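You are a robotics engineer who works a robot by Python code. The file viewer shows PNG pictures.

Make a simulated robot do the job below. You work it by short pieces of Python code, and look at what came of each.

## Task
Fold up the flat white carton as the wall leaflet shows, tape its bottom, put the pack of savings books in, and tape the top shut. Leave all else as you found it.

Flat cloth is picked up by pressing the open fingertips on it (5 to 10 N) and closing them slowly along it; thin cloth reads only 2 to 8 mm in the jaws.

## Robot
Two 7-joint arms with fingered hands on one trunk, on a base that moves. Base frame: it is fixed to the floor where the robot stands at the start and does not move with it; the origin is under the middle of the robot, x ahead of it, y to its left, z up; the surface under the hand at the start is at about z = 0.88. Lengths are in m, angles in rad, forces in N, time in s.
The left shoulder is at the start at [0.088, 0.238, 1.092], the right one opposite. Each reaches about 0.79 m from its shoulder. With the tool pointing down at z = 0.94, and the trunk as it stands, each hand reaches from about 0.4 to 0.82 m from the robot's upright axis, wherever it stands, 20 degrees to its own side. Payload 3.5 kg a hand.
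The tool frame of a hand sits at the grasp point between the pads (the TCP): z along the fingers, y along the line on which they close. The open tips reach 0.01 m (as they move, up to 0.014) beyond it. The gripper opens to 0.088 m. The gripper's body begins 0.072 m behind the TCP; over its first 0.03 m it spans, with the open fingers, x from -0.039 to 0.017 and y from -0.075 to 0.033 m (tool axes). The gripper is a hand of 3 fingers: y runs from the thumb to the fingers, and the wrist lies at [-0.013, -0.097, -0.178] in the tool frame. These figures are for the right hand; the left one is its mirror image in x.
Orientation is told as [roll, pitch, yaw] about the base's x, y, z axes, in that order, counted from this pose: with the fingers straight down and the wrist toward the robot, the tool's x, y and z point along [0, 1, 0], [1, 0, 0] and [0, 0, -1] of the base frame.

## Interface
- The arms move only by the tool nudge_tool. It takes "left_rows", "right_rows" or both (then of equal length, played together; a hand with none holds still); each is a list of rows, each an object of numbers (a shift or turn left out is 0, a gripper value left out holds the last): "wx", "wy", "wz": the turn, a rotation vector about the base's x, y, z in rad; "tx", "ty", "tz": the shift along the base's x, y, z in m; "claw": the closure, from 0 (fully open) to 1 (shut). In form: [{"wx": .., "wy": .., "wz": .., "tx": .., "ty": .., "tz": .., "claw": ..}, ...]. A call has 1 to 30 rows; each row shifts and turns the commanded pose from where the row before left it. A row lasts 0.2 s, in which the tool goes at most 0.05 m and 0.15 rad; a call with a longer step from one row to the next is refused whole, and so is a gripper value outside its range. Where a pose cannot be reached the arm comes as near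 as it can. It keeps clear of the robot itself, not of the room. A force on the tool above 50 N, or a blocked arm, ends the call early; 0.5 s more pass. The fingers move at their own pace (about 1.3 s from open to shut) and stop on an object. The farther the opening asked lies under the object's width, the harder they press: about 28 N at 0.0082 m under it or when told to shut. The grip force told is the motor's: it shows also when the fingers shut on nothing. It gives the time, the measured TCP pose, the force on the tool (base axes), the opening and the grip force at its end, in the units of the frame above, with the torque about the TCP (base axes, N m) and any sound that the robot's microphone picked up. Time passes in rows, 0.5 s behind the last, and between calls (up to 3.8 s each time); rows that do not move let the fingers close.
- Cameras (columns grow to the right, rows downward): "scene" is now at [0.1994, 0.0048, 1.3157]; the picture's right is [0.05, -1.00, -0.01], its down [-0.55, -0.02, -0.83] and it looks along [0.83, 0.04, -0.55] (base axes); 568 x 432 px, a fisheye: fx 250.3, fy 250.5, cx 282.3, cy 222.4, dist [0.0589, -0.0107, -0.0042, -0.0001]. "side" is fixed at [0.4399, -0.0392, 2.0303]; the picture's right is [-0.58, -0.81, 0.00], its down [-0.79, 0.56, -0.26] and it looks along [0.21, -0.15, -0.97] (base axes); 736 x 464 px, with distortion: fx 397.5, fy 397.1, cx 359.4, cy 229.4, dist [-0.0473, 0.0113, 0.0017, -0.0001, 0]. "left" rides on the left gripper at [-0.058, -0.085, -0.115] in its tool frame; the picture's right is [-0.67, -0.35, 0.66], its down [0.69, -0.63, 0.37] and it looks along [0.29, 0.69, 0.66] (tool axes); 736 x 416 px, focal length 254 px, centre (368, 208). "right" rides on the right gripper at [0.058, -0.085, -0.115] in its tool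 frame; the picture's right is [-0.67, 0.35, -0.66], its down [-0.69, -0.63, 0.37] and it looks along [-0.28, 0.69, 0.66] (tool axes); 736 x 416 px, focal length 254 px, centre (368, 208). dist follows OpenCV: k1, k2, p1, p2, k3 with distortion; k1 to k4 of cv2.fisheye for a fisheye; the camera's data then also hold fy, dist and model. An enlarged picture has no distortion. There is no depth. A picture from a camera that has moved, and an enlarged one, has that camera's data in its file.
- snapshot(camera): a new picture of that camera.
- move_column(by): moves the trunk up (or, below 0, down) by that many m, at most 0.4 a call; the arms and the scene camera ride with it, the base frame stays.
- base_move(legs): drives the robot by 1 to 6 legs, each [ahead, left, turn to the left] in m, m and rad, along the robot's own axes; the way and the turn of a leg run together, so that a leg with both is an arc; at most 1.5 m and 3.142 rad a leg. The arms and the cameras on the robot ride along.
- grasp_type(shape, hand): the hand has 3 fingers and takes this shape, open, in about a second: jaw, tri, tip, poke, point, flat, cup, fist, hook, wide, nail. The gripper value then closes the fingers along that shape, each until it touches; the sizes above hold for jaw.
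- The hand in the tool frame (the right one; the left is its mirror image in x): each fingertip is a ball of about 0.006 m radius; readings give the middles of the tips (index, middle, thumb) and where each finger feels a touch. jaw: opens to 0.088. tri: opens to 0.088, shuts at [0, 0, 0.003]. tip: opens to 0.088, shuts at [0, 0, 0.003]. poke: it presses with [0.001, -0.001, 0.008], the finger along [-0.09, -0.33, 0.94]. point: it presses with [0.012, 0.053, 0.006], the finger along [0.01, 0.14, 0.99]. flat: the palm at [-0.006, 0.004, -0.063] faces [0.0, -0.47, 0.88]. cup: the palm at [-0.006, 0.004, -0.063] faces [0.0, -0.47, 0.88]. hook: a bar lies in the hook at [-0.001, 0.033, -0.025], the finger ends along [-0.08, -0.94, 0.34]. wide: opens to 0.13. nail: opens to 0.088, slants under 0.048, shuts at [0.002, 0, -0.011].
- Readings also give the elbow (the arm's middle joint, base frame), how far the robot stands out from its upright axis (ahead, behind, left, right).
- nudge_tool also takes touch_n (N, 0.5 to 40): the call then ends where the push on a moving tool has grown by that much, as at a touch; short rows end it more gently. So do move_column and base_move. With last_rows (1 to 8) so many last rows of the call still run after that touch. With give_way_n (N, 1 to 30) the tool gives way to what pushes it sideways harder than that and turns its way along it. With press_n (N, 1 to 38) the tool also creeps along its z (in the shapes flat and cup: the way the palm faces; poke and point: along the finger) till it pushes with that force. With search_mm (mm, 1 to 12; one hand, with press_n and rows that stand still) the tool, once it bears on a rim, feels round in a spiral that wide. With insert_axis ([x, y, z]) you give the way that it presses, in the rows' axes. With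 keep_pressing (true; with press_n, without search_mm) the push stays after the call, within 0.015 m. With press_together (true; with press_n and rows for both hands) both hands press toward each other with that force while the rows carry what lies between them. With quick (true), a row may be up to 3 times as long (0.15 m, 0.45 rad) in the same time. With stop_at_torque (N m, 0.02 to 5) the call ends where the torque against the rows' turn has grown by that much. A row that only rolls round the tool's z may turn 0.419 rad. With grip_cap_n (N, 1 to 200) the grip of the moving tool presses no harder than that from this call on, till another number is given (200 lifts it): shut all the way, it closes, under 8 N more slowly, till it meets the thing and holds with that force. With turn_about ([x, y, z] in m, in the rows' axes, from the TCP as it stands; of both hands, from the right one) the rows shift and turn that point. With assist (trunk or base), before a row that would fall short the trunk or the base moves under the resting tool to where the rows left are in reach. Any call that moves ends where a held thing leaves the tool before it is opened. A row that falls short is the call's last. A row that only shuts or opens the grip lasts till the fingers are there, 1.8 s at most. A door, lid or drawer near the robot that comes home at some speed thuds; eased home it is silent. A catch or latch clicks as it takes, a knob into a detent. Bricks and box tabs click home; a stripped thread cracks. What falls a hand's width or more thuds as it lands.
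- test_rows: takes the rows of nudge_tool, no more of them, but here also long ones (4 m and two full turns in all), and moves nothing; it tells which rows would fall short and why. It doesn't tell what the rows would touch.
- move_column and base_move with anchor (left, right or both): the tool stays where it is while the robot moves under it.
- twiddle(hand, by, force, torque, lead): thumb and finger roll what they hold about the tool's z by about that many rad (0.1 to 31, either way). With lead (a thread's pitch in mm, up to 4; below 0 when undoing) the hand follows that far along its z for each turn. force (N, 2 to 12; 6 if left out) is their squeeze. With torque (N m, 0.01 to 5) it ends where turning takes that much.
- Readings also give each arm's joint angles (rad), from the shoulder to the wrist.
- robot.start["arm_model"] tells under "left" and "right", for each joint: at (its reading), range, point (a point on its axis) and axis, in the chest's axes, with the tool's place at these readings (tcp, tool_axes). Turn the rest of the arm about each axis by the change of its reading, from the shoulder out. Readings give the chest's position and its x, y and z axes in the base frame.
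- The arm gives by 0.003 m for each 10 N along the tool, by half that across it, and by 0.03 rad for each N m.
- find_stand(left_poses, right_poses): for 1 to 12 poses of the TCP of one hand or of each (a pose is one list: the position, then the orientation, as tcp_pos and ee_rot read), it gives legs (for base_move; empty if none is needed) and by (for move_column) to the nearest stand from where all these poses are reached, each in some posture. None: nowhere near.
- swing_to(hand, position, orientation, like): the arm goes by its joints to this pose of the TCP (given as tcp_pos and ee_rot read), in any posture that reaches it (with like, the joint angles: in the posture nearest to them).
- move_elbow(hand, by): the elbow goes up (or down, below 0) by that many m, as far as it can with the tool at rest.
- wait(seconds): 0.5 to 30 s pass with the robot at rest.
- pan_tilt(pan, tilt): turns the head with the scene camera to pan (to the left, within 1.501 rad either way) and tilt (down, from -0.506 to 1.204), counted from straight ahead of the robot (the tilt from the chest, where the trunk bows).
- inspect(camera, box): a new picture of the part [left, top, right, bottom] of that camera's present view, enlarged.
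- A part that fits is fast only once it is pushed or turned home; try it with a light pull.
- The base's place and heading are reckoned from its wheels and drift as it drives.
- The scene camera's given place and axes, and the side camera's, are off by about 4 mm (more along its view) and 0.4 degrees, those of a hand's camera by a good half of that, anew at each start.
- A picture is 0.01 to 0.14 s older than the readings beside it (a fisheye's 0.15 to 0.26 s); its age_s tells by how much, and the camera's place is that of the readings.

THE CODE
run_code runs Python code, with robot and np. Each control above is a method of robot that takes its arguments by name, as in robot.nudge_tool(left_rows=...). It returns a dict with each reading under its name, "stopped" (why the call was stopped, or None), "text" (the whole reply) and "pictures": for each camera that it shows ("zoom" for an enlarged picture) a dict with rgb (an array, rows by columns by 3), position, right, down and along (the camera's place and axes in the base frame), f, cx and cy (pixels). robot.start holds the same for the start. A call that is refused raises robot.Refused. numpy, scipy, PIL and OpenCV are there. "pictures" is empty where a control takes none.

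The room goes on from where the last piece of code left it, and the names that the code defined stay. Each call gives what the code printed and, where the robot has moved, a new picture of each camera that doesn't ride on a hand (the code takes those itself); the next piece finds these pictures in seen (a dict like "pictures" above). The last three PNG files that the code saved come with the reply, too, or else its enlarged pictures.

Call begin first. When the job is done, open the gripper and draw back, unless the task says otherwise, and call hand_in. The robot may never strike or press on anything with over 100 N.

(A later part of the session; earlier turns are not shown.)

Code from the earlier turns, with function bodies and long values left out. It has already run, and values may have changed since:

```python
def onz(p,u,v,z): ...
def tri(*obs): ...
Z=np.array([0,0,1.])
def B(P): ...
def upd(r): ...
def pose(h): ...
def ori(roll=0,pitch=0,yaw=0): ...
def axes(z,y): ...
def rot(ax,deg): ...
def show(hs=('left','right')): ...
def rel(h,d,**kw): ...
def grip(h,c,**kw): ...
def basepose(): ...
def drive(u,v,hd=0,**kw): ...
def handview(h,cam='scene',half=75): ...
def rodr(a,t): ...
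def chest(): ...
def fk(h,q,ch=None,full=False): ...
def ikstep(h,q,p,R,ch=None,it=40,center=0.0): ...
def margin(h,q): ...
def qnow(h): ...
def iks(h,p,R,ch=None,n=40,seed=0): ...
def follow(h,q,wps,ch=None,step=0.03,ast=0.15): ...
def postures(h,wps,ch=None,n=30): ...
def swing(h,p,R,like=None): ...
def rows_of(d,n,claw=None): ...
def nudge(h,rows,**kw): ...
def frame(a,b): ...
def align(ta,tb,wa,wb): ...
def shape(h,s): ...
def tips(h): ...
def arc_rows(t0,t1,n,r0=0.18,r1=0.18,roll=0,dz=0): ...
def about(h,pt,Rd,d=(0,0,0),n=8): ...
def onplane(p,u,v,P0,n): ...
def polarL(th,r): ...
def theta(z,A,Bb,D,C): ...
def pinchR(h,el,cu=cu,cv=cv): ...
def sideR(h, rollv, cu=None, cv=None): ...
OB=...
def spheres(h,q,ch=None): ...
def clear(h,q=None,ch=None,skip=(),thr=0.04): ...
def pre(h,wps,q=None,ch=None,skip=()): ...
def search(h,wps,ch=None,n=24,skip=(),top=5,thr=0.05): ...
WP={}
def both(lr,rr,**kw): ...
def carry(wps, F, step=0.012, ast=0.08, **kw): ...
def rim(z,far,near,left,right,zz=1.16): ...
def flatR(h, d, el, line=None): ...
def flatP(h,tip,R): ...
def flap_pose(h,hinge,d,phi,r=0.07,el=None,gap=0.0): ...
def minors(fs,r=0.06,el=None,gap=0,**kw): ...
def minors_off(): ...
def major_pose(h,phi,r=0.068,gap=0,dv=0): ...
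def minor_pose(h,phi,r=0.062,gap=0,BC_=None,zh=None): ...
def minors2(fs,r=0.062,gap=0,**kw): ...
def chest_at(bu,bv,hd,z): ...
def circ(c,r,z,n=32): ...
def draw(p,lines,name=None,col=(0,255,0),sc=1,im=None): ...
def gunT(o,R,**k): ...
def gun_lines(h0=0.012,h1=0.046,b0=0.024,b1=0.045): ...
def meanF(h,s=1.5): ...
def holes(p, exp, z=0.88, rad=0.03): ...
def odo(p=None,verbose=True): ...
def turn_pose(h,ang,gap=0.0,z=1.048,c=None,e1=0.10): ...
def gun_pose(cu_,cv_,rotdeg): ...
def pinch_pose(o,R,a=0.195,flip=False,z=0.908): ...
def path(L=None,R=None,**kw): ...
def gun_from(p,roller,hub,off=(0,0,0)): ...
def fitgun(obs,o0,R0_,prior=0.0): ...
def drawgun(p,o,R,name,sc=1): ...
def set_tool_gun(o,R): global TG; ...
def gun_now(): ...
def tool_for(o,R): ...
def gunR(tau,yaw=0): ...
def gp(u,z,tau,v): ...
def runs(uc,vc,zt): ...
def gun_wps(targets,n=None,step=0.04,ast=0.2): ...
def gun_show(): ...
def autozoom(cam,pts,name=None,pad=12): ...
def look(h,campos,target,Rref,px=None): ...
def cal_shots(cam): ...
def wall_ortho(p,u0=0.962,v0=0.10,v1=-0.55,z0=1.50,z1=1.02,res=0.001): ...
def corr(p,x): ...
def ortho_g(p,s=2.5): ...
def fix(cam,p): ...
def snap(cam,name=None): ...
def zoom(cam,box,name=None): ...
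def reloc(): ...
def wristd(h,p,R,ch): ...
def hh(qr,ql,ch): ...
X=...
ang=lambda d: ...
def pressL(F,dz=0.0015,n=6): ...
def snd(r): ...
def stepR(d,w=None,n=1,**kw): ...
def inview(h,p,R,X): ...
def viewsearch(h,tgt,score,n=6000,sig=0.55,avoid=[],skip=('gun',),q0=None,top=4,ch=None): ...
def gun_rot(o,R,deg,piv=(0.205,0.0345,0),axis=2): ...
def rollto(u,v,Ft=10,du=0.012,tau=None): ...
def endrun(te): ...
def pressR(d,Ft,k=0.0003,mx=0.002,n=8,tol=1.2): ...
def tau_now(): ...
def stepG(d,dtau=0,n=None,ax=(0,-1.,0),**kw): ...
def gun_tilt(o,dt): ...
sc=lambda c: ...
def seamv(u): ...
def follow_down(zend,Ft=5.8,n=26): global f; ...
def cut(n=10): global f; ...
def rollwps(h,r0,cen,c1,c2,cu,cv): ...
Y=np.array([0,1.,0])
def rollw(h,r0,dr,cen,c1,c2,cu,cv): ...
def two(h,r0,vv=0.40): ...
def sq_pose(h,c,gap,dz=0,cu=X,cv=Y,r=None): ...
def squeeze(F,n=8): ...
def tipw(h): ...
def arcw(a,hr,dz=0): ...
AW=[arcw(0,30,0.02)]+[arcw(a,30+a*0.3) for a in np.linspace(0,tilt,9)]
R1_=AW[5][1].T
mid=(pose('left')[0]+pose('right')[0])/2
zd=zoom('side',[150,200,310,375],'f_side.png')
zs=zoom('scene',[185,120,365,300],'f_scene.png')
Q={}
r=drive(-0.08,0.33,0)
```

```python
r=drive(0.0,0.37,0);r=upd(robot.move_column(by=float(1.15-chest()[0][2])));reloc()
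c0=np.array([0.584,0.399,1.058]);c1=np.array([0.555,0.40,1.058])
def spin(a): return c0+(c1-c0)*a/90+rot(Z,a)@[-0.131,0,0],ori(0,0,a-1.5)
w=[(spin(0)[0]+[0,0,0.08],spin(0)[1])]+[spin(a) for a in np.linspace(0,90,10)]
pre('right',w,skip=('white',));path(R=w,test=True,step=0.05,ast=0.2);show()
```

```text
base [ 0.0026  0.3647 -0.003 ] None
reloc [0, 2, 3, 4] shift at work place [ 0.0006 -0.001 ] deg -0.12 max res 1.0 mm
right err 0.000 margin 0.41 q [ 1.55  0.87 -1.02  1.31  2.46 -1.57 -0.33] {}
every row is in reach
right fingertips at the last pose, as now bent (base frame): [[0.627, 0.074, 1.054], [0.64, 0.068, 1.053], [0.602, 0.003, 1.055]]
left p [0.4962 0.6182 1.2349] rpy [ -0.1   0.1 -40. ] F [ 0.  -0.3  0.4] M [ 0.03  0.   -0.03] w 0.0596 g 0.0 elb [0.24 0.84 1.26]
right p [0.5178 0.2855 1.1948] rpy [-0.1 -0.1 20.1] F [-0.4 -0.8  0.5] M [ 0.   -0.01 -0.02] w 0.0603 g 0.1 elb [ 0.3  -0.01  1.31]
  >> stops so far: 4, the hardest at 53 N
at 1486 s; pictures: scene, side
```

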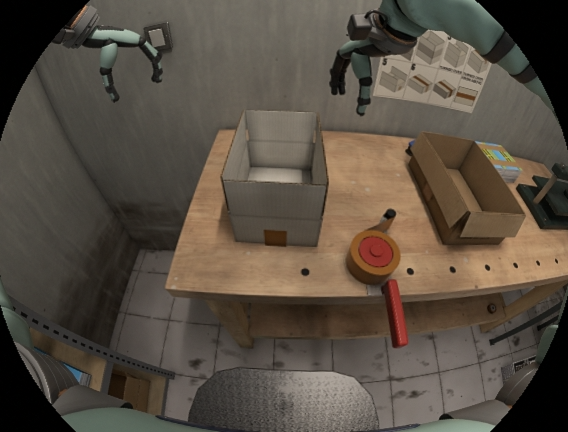

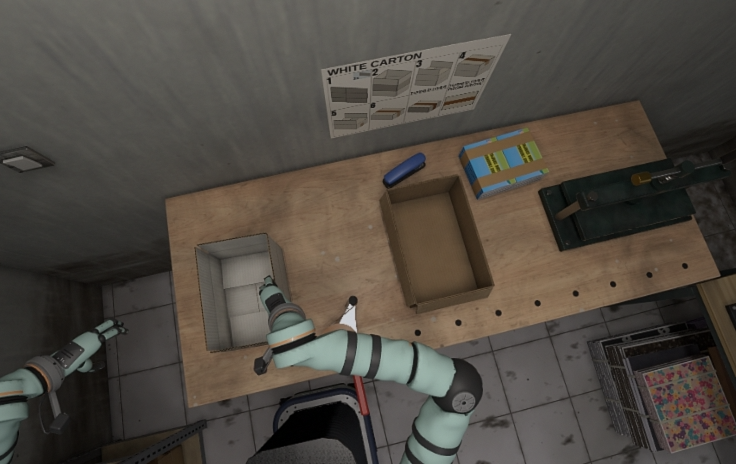

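```python
r=path(R=w[:1],claws={'right':0.5},quiet=True)
r=path(R=w[1:2],step=0.008,touch_n=2.5,quiet=True)
r=grip('right',1.0)
r=path(R=w[2:],step=0.008,ast=0.05,touch_n=6)
zd=zoom('side',[150,200,340,375],'f_side.png')
```

```text
right p [0.4522 0.3982 1.061 ] rpy [ 0.1 -0.1 -1.6] F [ 0.6 -0.5 -0.2] M [ 0.03 -0.03  0.01] w 0.0001 g 27.9 elb [0.33 0.11 1.32]
  >> left_mean force: [0.05, -0.1, 0.0] | right_mean force: [0.26, 0.0, 0.23] | right_touch: [[0.0053, -0.0005, 0.004], [-0.008, 0.0007, 0.0032], [-0.0001, -0.0037, 0.0025]] | right joints allow a turn about the tool's z of: [1.047, -2.618] | stops so far: 4, the hardest at 53 N
STOPPED stopped in row 4 (right hand): the force on the tool changed by as much as was asked; the commanded pose now lies on the row's line, as far along as the tool got
right p [0.4523 0.3887 1.0608] rpy [ 0.1 -0.3  3.2] F [ 0.1 -1.4  2.3] M [ 0.    0.02 -0.02] w 0.0001 g 28.0 elb [0.34 0.09 1.31]
  >> right_touch: [[0.0044, -0.0004, 0.0036], [-0.0081, -0.0001, 0.0024], [0.0001, -0.0039, 0.0027]] | right joints allow a turn about the tool's z of: [1.222, -2.443] | stops so far: 4, the hardest at 53 N | stopped in row 4 (right hand): the force on the tool changed by as much as was asked; the commanded pose now lies on the row's line, as far along as the tool got
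at 1495 s; pictures: scene, side, f_side.png
```

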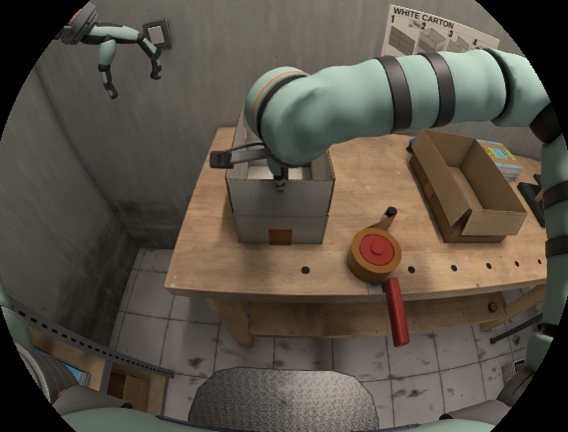

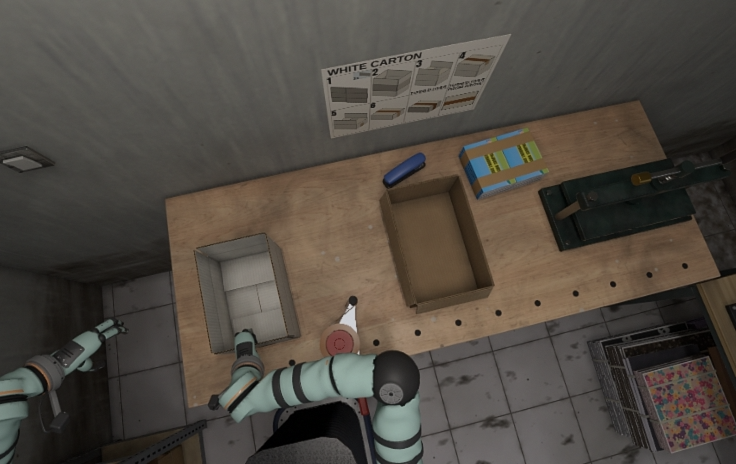

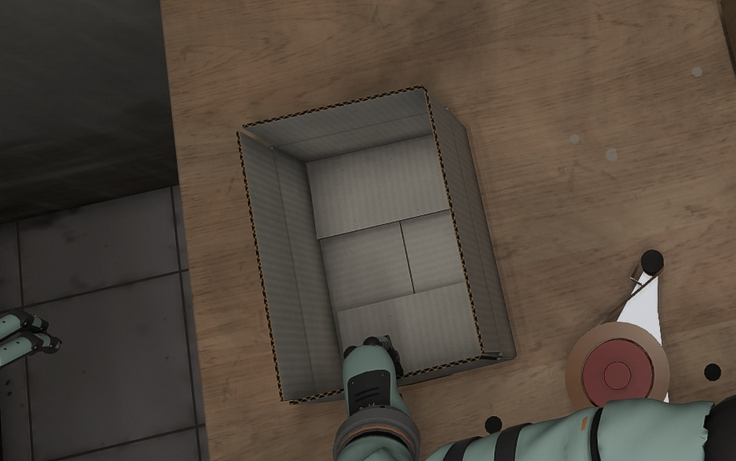

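```python
c0[2]=c1[2]=1.065
r=path(R=[(pose('right')[0]+[0,0,0.004],None)]+[spin(a) for a in np.linspace(10,90,9)],step=0.008,ast=0.05,touch_n=6)
zd=zoom('side',[150,200,340,375],'f_side.png')
```

```text
right p [0.5544 0.268  1.0616] rpy [ 0.2 -0.1 88.3] F [-0.6 -0.2 -0.3] M [ 0.03 -0.04 -0.1 ] w 0.0001 g 28.0 elb [ 0.34 -0.01  1.19]
  >> right_touch: [[0.0062, 0.001, 0.004], [-0.0086, -0.0004, 0.0028], [-0.0004, -0.0026, 0.0018]] | right joints allow a turn about the tool's z of: [2.967, -0.524] | stops so far: 4, the hardest at 53 N
at 1504 s; pictures: scene, side, f_side.png
```

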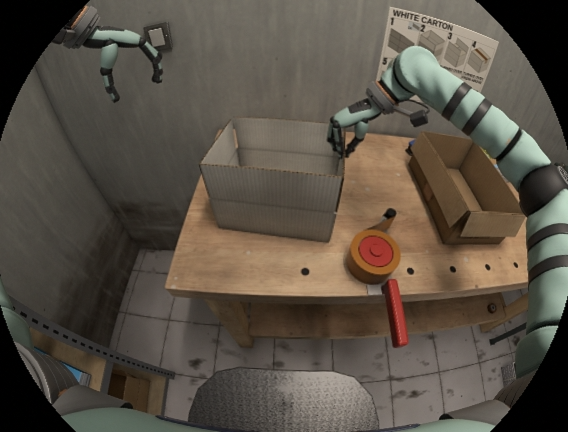

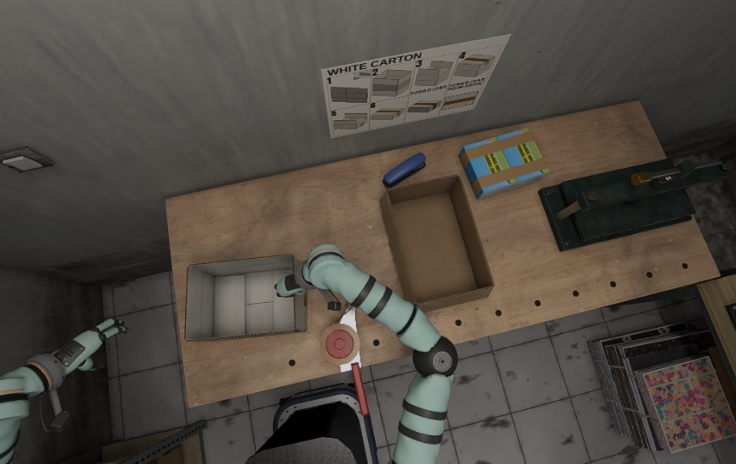

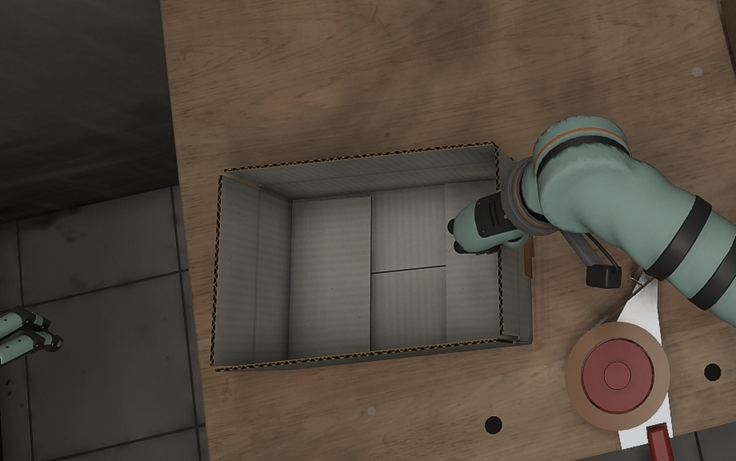

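```python
def boxpose(p,px,z=1.073):
    c=np.array([B(onz(p,*uv,z)) for uv in px]);a=(ang(c[0]-c[1])+ang(c[3]-c[2]))/2
    print('centre',c.mean(0).round(4),'long axis deg %.1f'%a,'L %.3f W %.3f'%(np.linalg.norm(c[0]-c[1]),np.linalg.norm(c[0]-c[3])));return c.mean(0),a
c,a=boxpose(zd,[(224,172),(495,144),(500,340),(214,369)])
p,R=pose('right')
r=path(R=[(p+[0,0,0.002],rot(Z,90-a+1)@R)],ast=0.02)
zd=zoom('side',[150,200,340,375],'f_side.png')
```

```text
centre [0.5668 0.3953 1.073 ] long axis deg 83.8 L 0.256 W 0.179
right p [0.5552 0.2684 1.0663] rpy [ 0.1  0.  95.7] F [ 0.1 -0.8  0. ] M [ 0.01 -0.01 -0.05] w 0.0001 g 27.9 elb [0.35 0.   1.19]
  >> right_touch: [[0.0059, 0.001, 0.0035], [-0.0097, -0.0007, 0.0029], [-0.0002, -0.0026, 0.0018]] | right joints allow a turn about the tool's z of: [3.142, -0.524] | stops so far: 4, the hardest at 53 N
at 1506 s; pictures: scene, side, f_side.png
```

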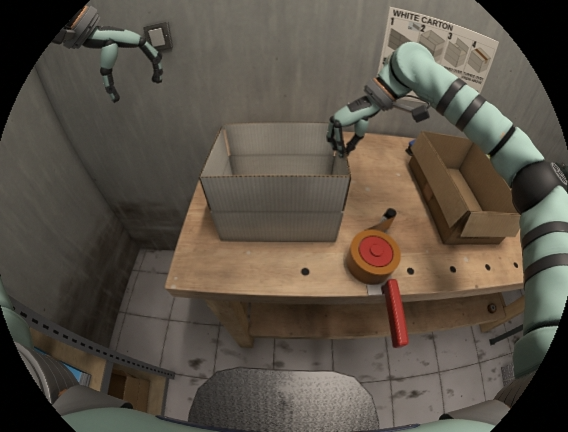

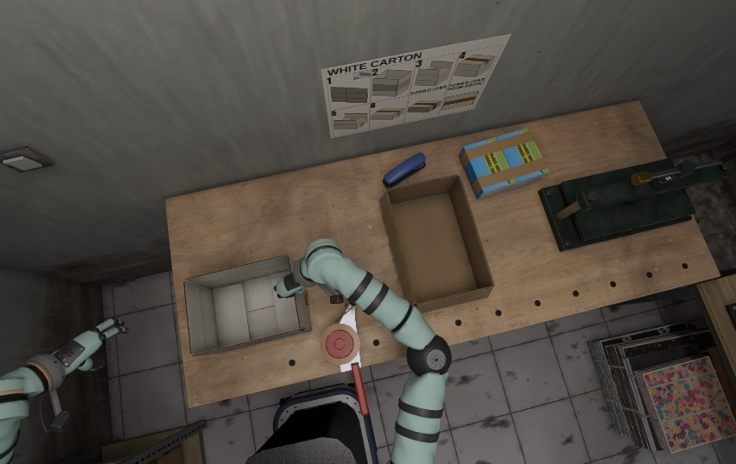

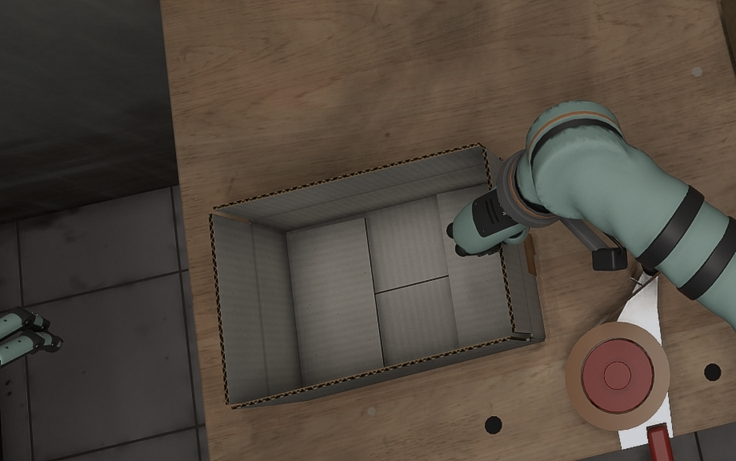

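```python
r=rel('right',[0,0,-0.004],step=0.002,quiet=True);r=grip('right',0.3)
zd=zoom('side',[150,200,340,375],'x.png')
c,a=boxpose(zd,[(214,207),(483,144),(513,335),(229,406)])
BC=np.r_[c[:2],0];ZH=0.982
OB['white']=([BC[0]-0.093,BC[1]-0.133,0.88],[BC[0]+0.093,BC[1]+0.133,1.078])
def splay_pose(h,out,half,phi,R,r=0.066,gap=0.0,side=0.0,yo=0.0375):
    out=np.array(out,float);f=np.radians(phi)
    tip=BC+out*half+Z*ZH+r*(out*np.sin(f)+Z*np.cos(f))+(0.008+gap)*(-out*np.cos(f)+Z*np.sin(f))+np.cross(Z,out)*side
    return tip-R@[0,yo,0.003],R
RSp={'left':ori(0,0,-85),'right':ori(0,0,88)};OUT={'left':Y,'right':-Y}
for h in ('left','right'):
    p,R=splay_pose(h,OUT[h],0.129,0,RSp[h],gap=0.01)
    WP[h]=[(p+[0,0,0.06],R),(p,R)]+[splay_pose(h,OUT[h],0.129,f,RSp[h]) for f in np.linspace(0,72,9)]
    pre(h,WP[h],skip=('white',))
path(L=WP['left'],R=WP['right'],test=True,step=0.06,ast=0.2);
```

```text
right p [0.5542 0.2676 1.0612] rpy [ 0.   0.1 95.9] F [ 0.5 -1.1 -0.8] M [-0.03 -0.    0.04] w 0.0603 g 0.2 elb [0.35 0.01 1.19]
  >> left_mean force: [-0.18, -0.12, -0.23] | right_mean force: [0.04, 0.0, -0.06] | right joints allow a turn about the tool's z of: [3.142, -0.524] | stops so far: 4, the hardest at 53 N
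centre [0.5514 0.3957 1.073 ] long axis deg 91.6 L 0.256 W 0.181
left err 0.000 margin 0.35 q [ 1.13  1.   -0.51  1.34  2.42 -1.93 -0.34] {}
right err 0.000 margin 0.28 q [ 1.26  0.99 -0.75  1.37  2.43 -1.74 -0.39] {}
every row is in reach
left fingertips at the last pose, as now bent (base frame): [[0.729, 0.333, 1.011], [0.742, 0.329, 1.011], [0.756, 0.402, 1.012]]
right fingertips at the last pose, as now bent (base frame): [[0.584, -0.018, 1.009], [0.597, -0.023, 1.01], [0.558, -0.087, 1.011]]
at 1509 s; pictures: scene, side, x.png
```

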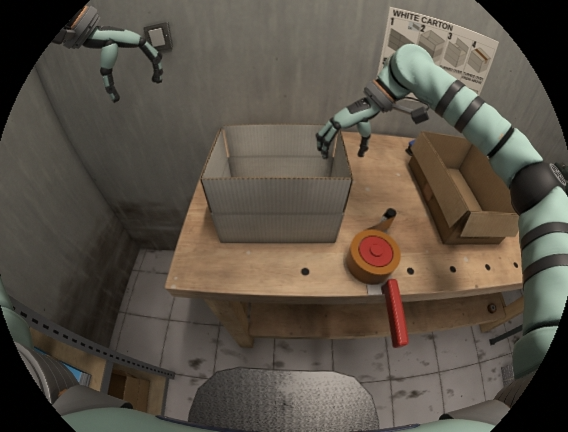

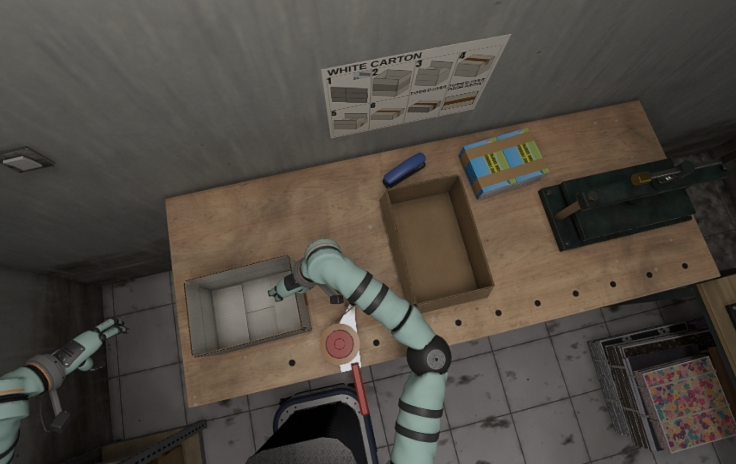

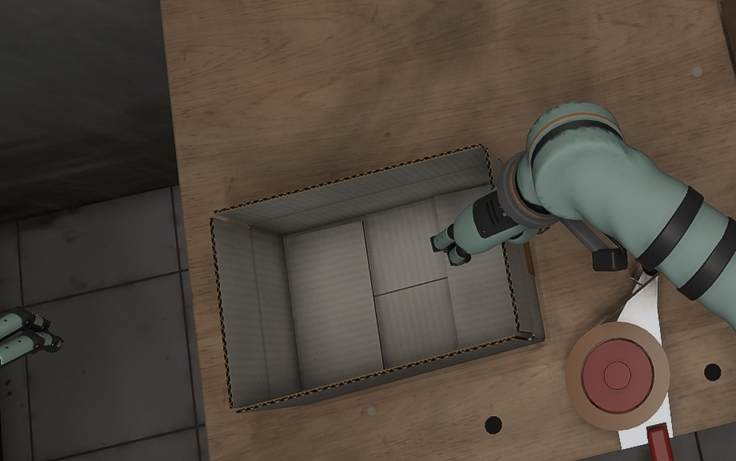

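```python
r=path(L=WP['left'][:1],R=WP['right'][:1],quiet=True)
r=path(L=WP['left'][1:2],R=WP['right'][1:2],step=0.01,touch_n=2.5,quiet=True)
r=path(L=WP['left'][2:],R=WP['right'][2:],step=0.006,touch_n=8)
r=upd(robot.wait(seconds=6))
zs=zoom('scene',[150,100,400,290],'f_scene.png')
```

```text
left p [0.5496 0.6213 1.0149] rpy [  0.2  -0.3 -85. ] F [ 0.9 -2.5  2.5] M [-0.1  -0.04 -0.03] w 0.0591 g 0.2 elb [0.29 0.81 1.12]
right p [0.5493 0.1672 1.0163] rpy [-0.2  0.2 88. ] F [2.6 1.2 3.6] M [ 0.15 -0.07 -0.01] w 0.0611 g 0.1 elb [ 0.31 -0.07  1.17]
  >> left_touch: [-, [0.0115, 0.0372, 0.0101], -] | right_touch: [[0.005, 0.0338, 0.009], [-0.011, 0.0368, 0.01], -] | left joints allow a turn about the tool's z of: [0.524, -2.618] | right joints allow a turn about the tool's z of: [3.316, -0.524] | stops so far: 4, the hardest at 53 N
at 1524 s; pictures: scene, side, f_scene.png
```

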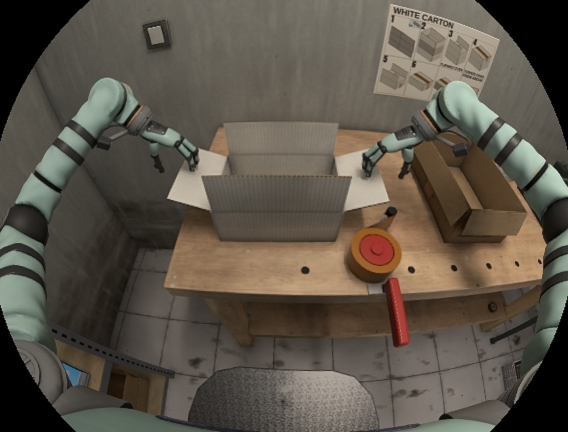

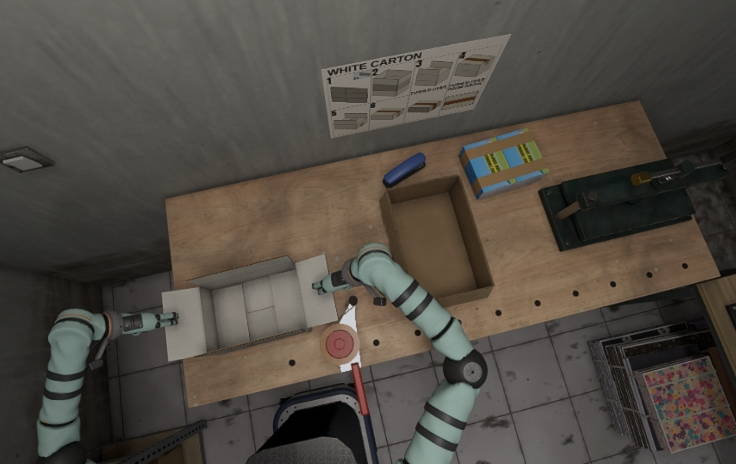

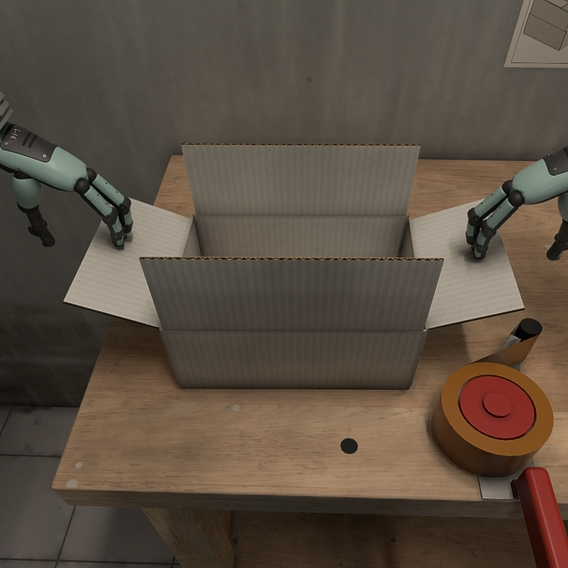

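```python
fs=np.linspace(65,25,5)
r=path(L=[splay_pose('left',Y,0.129,f,RSp['left']) for f in fs],R=[splay_pose('right',-Y,0.129,f,RSp['right']) for f in fs],step=0.008,quiet=True)
r=path(L=[(pose('left')[0]+[0,-0.01,0.08],None)],R=[(pose('right')[0]+[0,0.01,0.08],None)],quiet=True)
r=upd(robot.nudge_tool(left_rows=[dict(claw=0.97)],right_rows=[dict(claw=0.97)]))
OL={'left':-X,'right':X};RL={'left':rot(X,-10)@ori(0,0,-80),'right':rot(X,10)@ori(0,0,85)}
def lsplay(h,f,gap=0): return splay_pose(h,OL[h],0.089,f,RL[h],r=0.068,gap=gap+0.005,yo=0.0)
for h in ('left','right'):
    p,R=lsplay(h,0,0.012)
    WP[h]=[(p+[0,0,0.065],R),(p,R)]+[lsplay(h,f) for f in np.linspace(0,42,6)]
    pre(h,WP[h],skip=('white',))
r=path(L=WP['left'],R=WP['right'],test=True,step=0.06,ast=0.2)
if 'every row is in reach' in r['text']:
    r=path(L=WP['left'][:1],R=WP['right'][:1],quiet=True)
    r=path(L=WP['left'][1:2],R=WP['right'][1:2],step=0.01,touch_n=2.5,quiet=True)
    r=path(L=WP['left'][2:],R=WP['right'][2:],step=0.006,touch_n=9)
    r=upd(robot.wait(seconds=5))
zd=zoom('side',[140,200,350,375],'f_side.png')
```

```text
left err 0.000 margin 0.30 q [ 1.06  0.6  -0.75  1.66  1.84 -1.44 -0.13] {}
right err 0.049 margin 0.04 q [ 2.04  0.16  0.71  0.07  0.99 -2.01 -0.49] {}
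right hand would fall short: row 4, 8, 9, 10, 11, 12 (row 4: the arm is stretched; short by 0.006 m and 0.0 rad; no clear posture reaches the last pose from here; it does with the base 0.1 m ahead and 0.0 to the left; it does with the tool turned by [0.227, -0.471, -0.035] rad about the base axes; with assist the robot looks for a place from which the rows are in reach)
left fingertips at the last pose, as now bent (base frame): [[0.58, 0.155, 0.903], [0.593, 0.15, 0.904], [0.589, 0.163, 0.904]]
right fingertips at the last pose, as now bent (base frame): [[0.733, 0.162, 1.179], [0.747, 0.157, 1.179], [0.733, 0.146, 1.179]]
at 1530 s; pictures: scene, side, f_side.png
```

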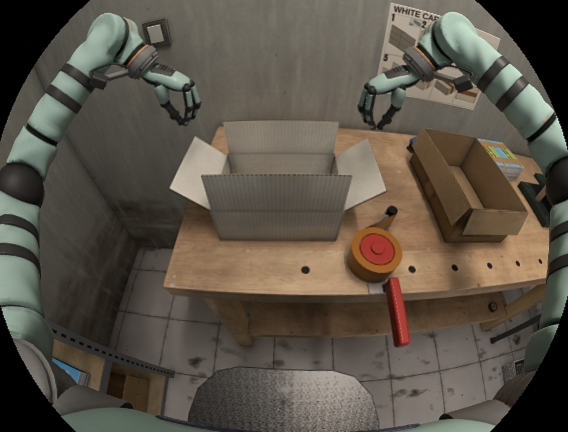

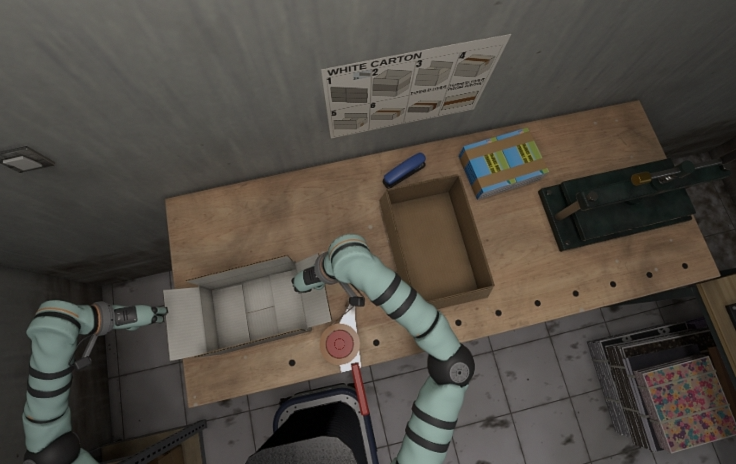

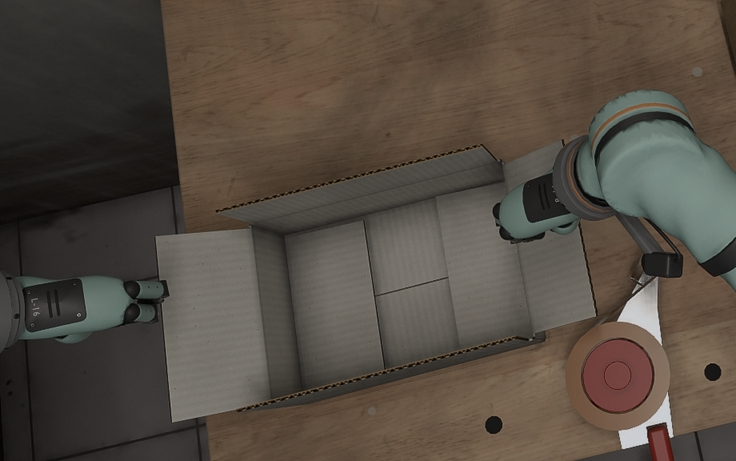

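```python
r=drive(0.05,0.37,0,anchor='both');reloc()
RL['right']=rot(Y,-15)@rot(X,10)@ori(0,0,80)
for h in ('left','right'):
    p,R=lsplay(h,0,0.012)
    WP[h]=[(p+[0,0,0.065],R),(p,R)]+[lsplay(h,f) for f in np.linspace(0,42,6)]
    pre(h,WP[h],skip=('white',))
r=path(L=WP['left'],R=WP['right'],test=True,step=0.06,ast=0.2)
if 'every row is in reach' in r['text']:
    r=path(L=WP['left'][:1],R=WP['right'][:1],quiet=True)
    r=path(L=WP['left'][1:2],R=WP['right'][1:2],step=0.01,touch_n=2.5,quiet=True)
    r=path(L=WP['left'][2:],R=WP['right'][2:],step=0.006,touch_n=9)
    r=upd(robot.wait(seconds=5))
zd=zoom('side',[140,200,350,375],'f_side.png')
```

```text
base [0.0477 0.3741 0.001 ] None
reloc [0, 2, 3, 4] shift at work place [-0.     -0.0003] deg -0.08 max res 0.5 mm
left err 0.000 margin 0.29 q [ 1.03  0.65 -0.81  1.86  1.77 -1.38  0.  ] {}
right err 0.000 margin 0.25 q [ 1.83  0.51 -0.83  1.04  2.21 -1.61 -0.19] {}
every row is in reach
left fingertips at the last pose, as now bent (base frame): [[0.579, 0.154, 0.903], [0.592, 0.149, 0.903], [0.589, 0.165, 0.901]]
right fingertips at the last pose, as now bent (base frame): [[0.735, 0.162, 1.178], [0.747, 0.157, 1.181], [0.733, 0.146, 1.179]]
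STOPPED stopped in row 7 (left hand): the force on the tool changed by as much as was asked; the commanded pose now lies on the row's line, as far along as the tool got
left p [0.5052 0.3776 0.9646] rpy [  1.   -4.4 -88.9] F [0.1 0.5 0.6] M [ 0.01  0.01 -0.03] w 0.0021 g 0.1 elb [0.38 0.73 1.06]
right p [0.5984 0.4119 1.1462] rpy [-13.1  -4.7  90. ] F [ 0.8  0.7 -0.3] M [0.01 0.03 0.01] w 0.0034 g 0.0 elb [0.41 0.08 1.23]
  >> left joints allow a turn about the tool's z of: [0.524, -2.094] | right joints allow a turn about the tool's z of: [2.793, -0.873] | stops so far: 4, the hardest at 53 N | stopped in row 7 (left hand): the force on the tool changed by as much as was asked; the commanded pose now lies on the row's line, as far along as the tool got
at 1544 s; pictures: scene, side, f_side.png
```

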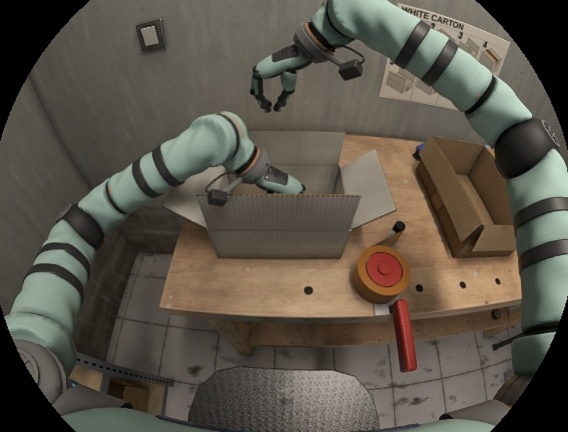

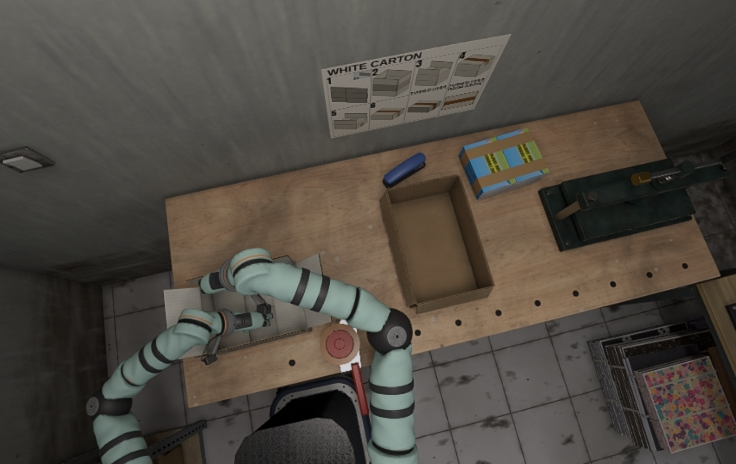

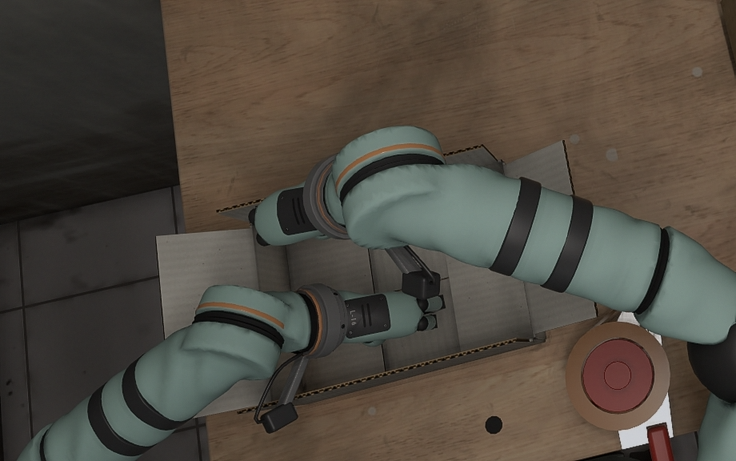

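```python
print('X was',X);X=np.array([1.,0,0]);print(Y,Z)
r=rel('left',[0.005,0,0.16],step=0.01,touch_n=4)
OL={'left':-X,'right':X};RL={'left':rot(X,-10)@ori(0,0,-80),'right':rot(Y,-15)@rot(X,10)@ori(0,0,80)}
for h in ('left','right'):
    p,R=lsplay(h,0,0.012)
    WP[h]=[(p+[0,0,0.065],R),(p,R)]+[lsplay(h,f) for f in np.linspace(0,42,6)]
    print(h,[w_[0].round(3) for w_ in WP[h]]);pre(h,WP[h],skip=('white',))
r=path(L=WP['left'],R=WP['right'],test=True,step=0.06,ast=0.2)
```

```text
X was [0.5619 0.2075 1.1036]
[0. 1. 0.] [0. 0. 1.]
left p [0.5112 0.379  1.1236] rpy [  1.4  -4.9 -88.8] F [ 0.5 -0.9 -0.6] M [-0.   -0.02 -0.01] w 0.0021 g 0.1 elb [0.4  0.72 1.17]
  >> left joints allow a turn about the tool's z of: [0.698, -2.443] | stops so far: 4, the hardest at 53 N
left [array([0.487, 0.396, 1.118]), array([0.487, 0.396, 1.053]), array([0.475, 0.396, 1.053]), array([0.465, 0.396, 1.054]), array([0.455, 0.396, 1.054]), array([0.445, 0.396, 1.052]), array([0.436, 0.396, 1.049]), array([0.427, 0.396, 1.044])]
left err 0.000 margin 0.31 q [ 1.25  0.95 -0.72  2.2   1.95 -1.31  0.44] {}
right [array([0.615, 0.395, 1.118]), array([0.615, 0.395, 1.053]), array([0.627, 0.395, 1.053]), array([0.637, 0.395, 1.054]), array([0.647, 0.395, 1.054]), array([0.657, 0.395, 1.052]), array([0.666, 0.395, 1.049]), array([0.676, 0.395, 1.044])]
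right err 0.000 margin 0.69 q [ 1.55  0.59 -0.95  1.14  2.04 -1.14 -0.43] {}
every row is in reach
left fingertips at the last pose, as now bent (base frame): [[0.539, 0.198, 1.042], [0.553, 0.195, 1.042], [0.547, 0.21, 1.04]]
right fingertips at the last pose, as now bent (base frame): [[0.776, 0.117, 1.041], [0.788, 0.11, 1.044], [0.773, 0.101, 1.04]]
at 1551 s; pictures: scene, side
```

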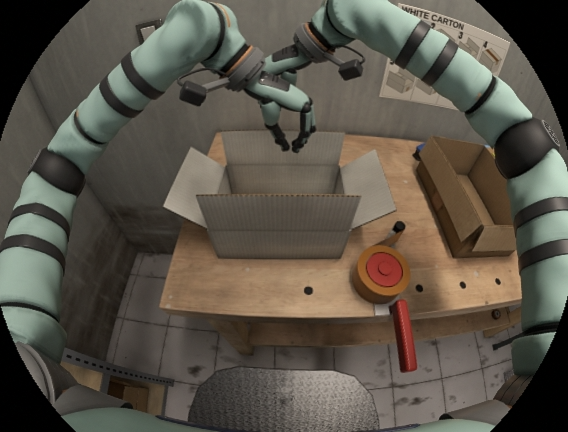

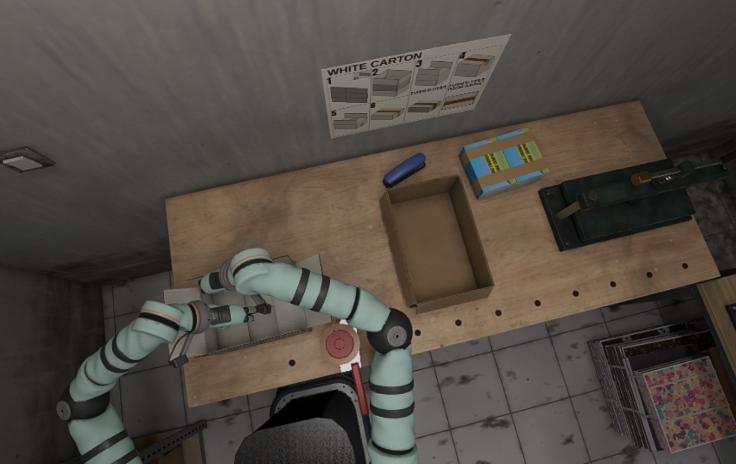

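```python
r=path(L=WP['left'][:1],R=WP['right'][:1],step=0.015,quiet=True)
r=path(L=WP['left'][1:2],R=WP['right'][1:2],step=0.01,touch_n=2.5,quiet=True)
if not r['stopped']:
    r=path(L=WP['left'][2:],R=WP['right'][2:],step=0.006,touch_n=9)
    r=upd(robot.wait(seconds=5))
    fs=np.linspace(35,0,4)
    r=path(L=[lsplay('left',f_) for f_ in fs],R=[lsplay('right',f_) for f_ in fs],step=0.008,quiet=True)
    r=path(L=[(pose('left')[0]+[0.01,0,0.08],None),([0.52,0.56,1.20],ori(0,0,-60))],R=[(pose('right')[0]+[-0.01,0,0.08],None),([0.54,0.16,1.20],ori(0,0,60))],quiet=True)
zd=zoom('side',[140,200,350,375],'f_side.png')
```

```text
left p [0.428  0.3952 1.0461] rpy [ -1.3 -10.3 -79.6] F [ 5.1 -0.6  3.3] M [-0.01 -0.01  0.02] w 0.0024 g 0.0 elb [0.36 0.79 1.11]
right p [0.6762 0.3949 1.0461] rpy [-13.3 -12.3  82.7] F [-4.5 -2.3  3.2] M [ 0.01 -0.03  0.  ] w 0.0028 g 0.1 elb [0.42 0.08 1.15]
  >> left_touch: [[-0.0083, 0.008, 0.0092], -, [-0.0024, -0.0107, 0.0105]] | right_touch: [-, [-0.0131, 0.005, 0.0101], -] | left joints allow a turn about the tool's z of: [1.396, -2.793] | right joints allow a turn about the tool's z of: [2.793, -0.524] | stops so far: 4, the hardest at 53 N
at 1568 s; pictures: scene, side, f_side.png
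```

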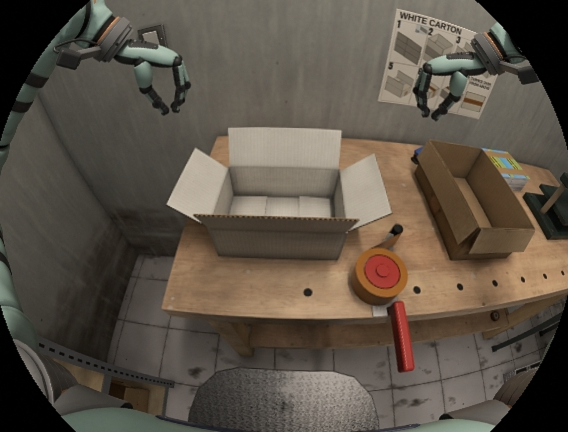

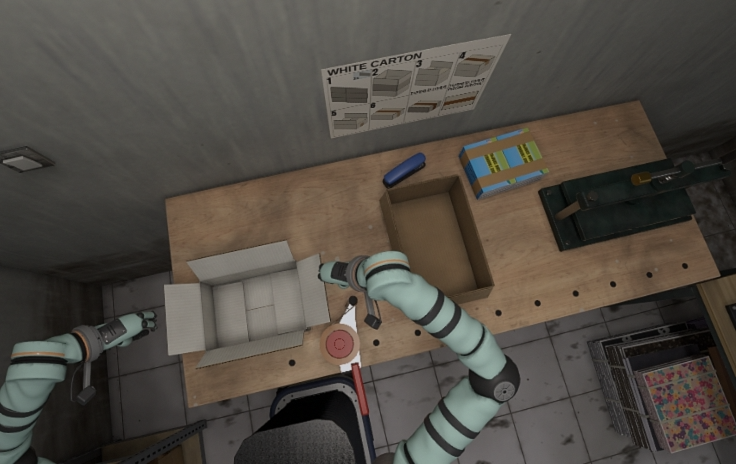

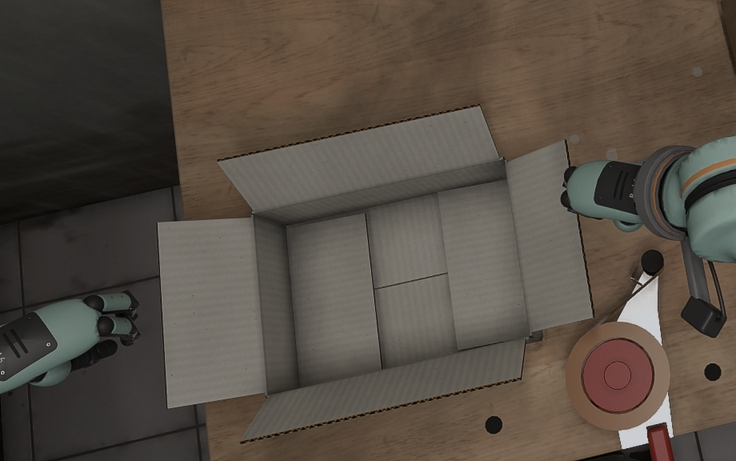

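```python
c,a=boxpose(zd,[(253,215),(505,160),(529,336),(266,394)],z=0.982)
BOXPOSE=(c,a)
OB['white']=([c[0]-0.13,c[1]-0.2,0.88],[c[0]+0.13,c[1]+0.2,1.07])
r=path(L=[([0.50,0.54,1.22],ori(0,0,-30))],R=[([0.50,0.16,1.24],ori(0,0,20))],quiet=True)
r=drive(-0.10,0.37,0);r=drive(-0.10,-0.15,0)
r=upd(robot.pan_tilt(pan=-0.5,tilt=0.35))
zs=zoom('scene',[170,110,430,330],'f_scene.png')
zd=zoom('side',[430,100,736,300],'f_side.png')
```

```text
centre [0.5533 0.3942 0.982 ] long axis deg 90.3 L 0.262 W 0.178
base [-0.1045  0.3676 -0.    ] None
base [-0.0979 -0.1473  0.003 ] None
at 1576 s; pictures: scene, side, f_scene.png, f_side.png
```

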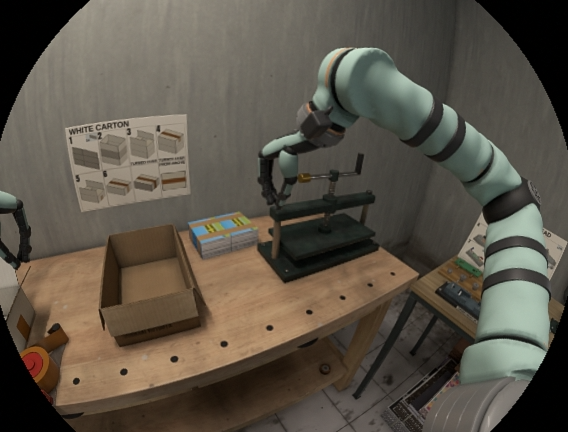

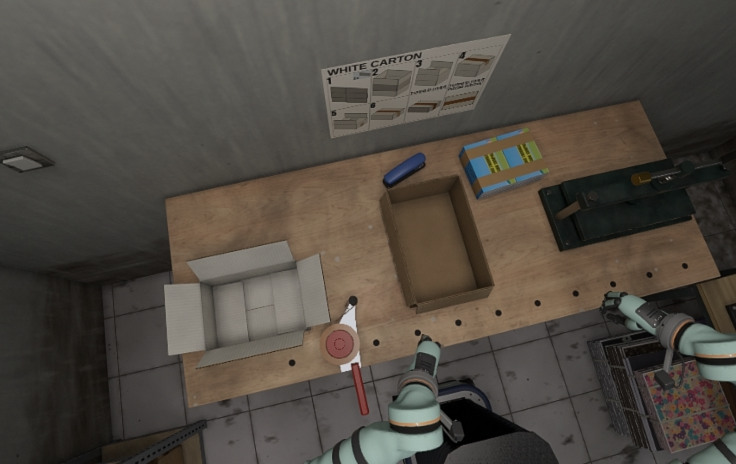

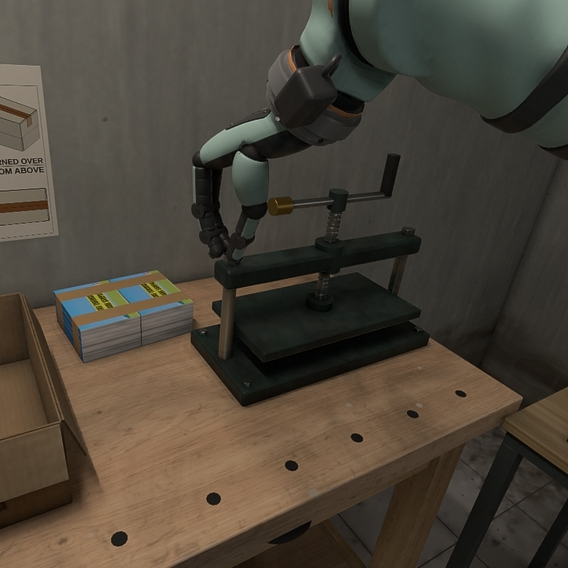

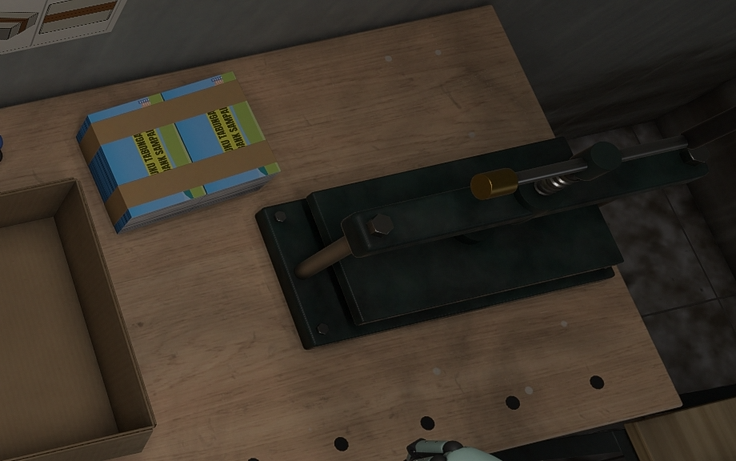

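```python
reloc()
zs=zoom('scene',[170,110,430,330],'x.png');zd=zoom('side',[430,100,736,300],'x.png')
ft={'pack NL':((80,329),(132,217)),'pack NR':((192,303),(279,172)),'pack FL':((55,292),(89,114)),'pack FR':((157,271),(233,72)),'pack NL foot':((83,361),(118,233)),
'press base NL top':((243,394),(313,346)),'press base FL top':((191,331),(260,209)),'post bolt':((234,265),(382,222)),'post foot':((226,357),(301,270)),'brass end':((270,207),(472,189)),'screw top':((339,192),(604,157)),'brown FR':((19,294),(79,181)),'brown NR':((62,419),(155,427))}
FT={}
for k,(a_,b_) in ft.items():
    Xx,e=tri((zs,*a_),(zd,*b_));FT[k]=B(Xx);print(k,FT[k].round(3),e)
```

```text
reloc [2, 3, 4, 5, 6, 7] shift at work place [0.001  0.0004] deg -0.07 max res 1.5 mm
pack NL [ 0.74  -0.304  0.948] [0.0005, 0.0005]
pack NR [ 0.761 -0.515  0.943] [0.0, 0.0]
pack FL [ 0.897 -0.291  0.941] [0.0001, 0.0001]
pack FR [ 0.916 -0.502  0.943] [0.0001, 0.0001]
pack NL foot [ 0.74  -0.304  0.883] [0.0002, 0.0002]
press base NL top [ 0.53  -0.501  0.906] [0.0002, 0.0002]
press base FL top [ 0.727 -0.498  0.903] [0.0019, 0.0019]
post bolt [ 0.636 -0.53   1.076] [0.0017, 0.0017]
post foot [ 0.633 -0.524  0.9  ] [0.0008, 0.0008]
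brass end [ 0.631 -0.578  1.166] [0.0025, 0.0025]
screw top [ 0.632 -0.715  1.18 ] [0.0009, 0.0009]
brown FR [ 0.781 -0.225  1.009] [0.0018, 0.0018]
brown NR [ 0.467 -0.23   1.011] [0.0008, 0.0008]
at 1576 s; pictures: x.png
```

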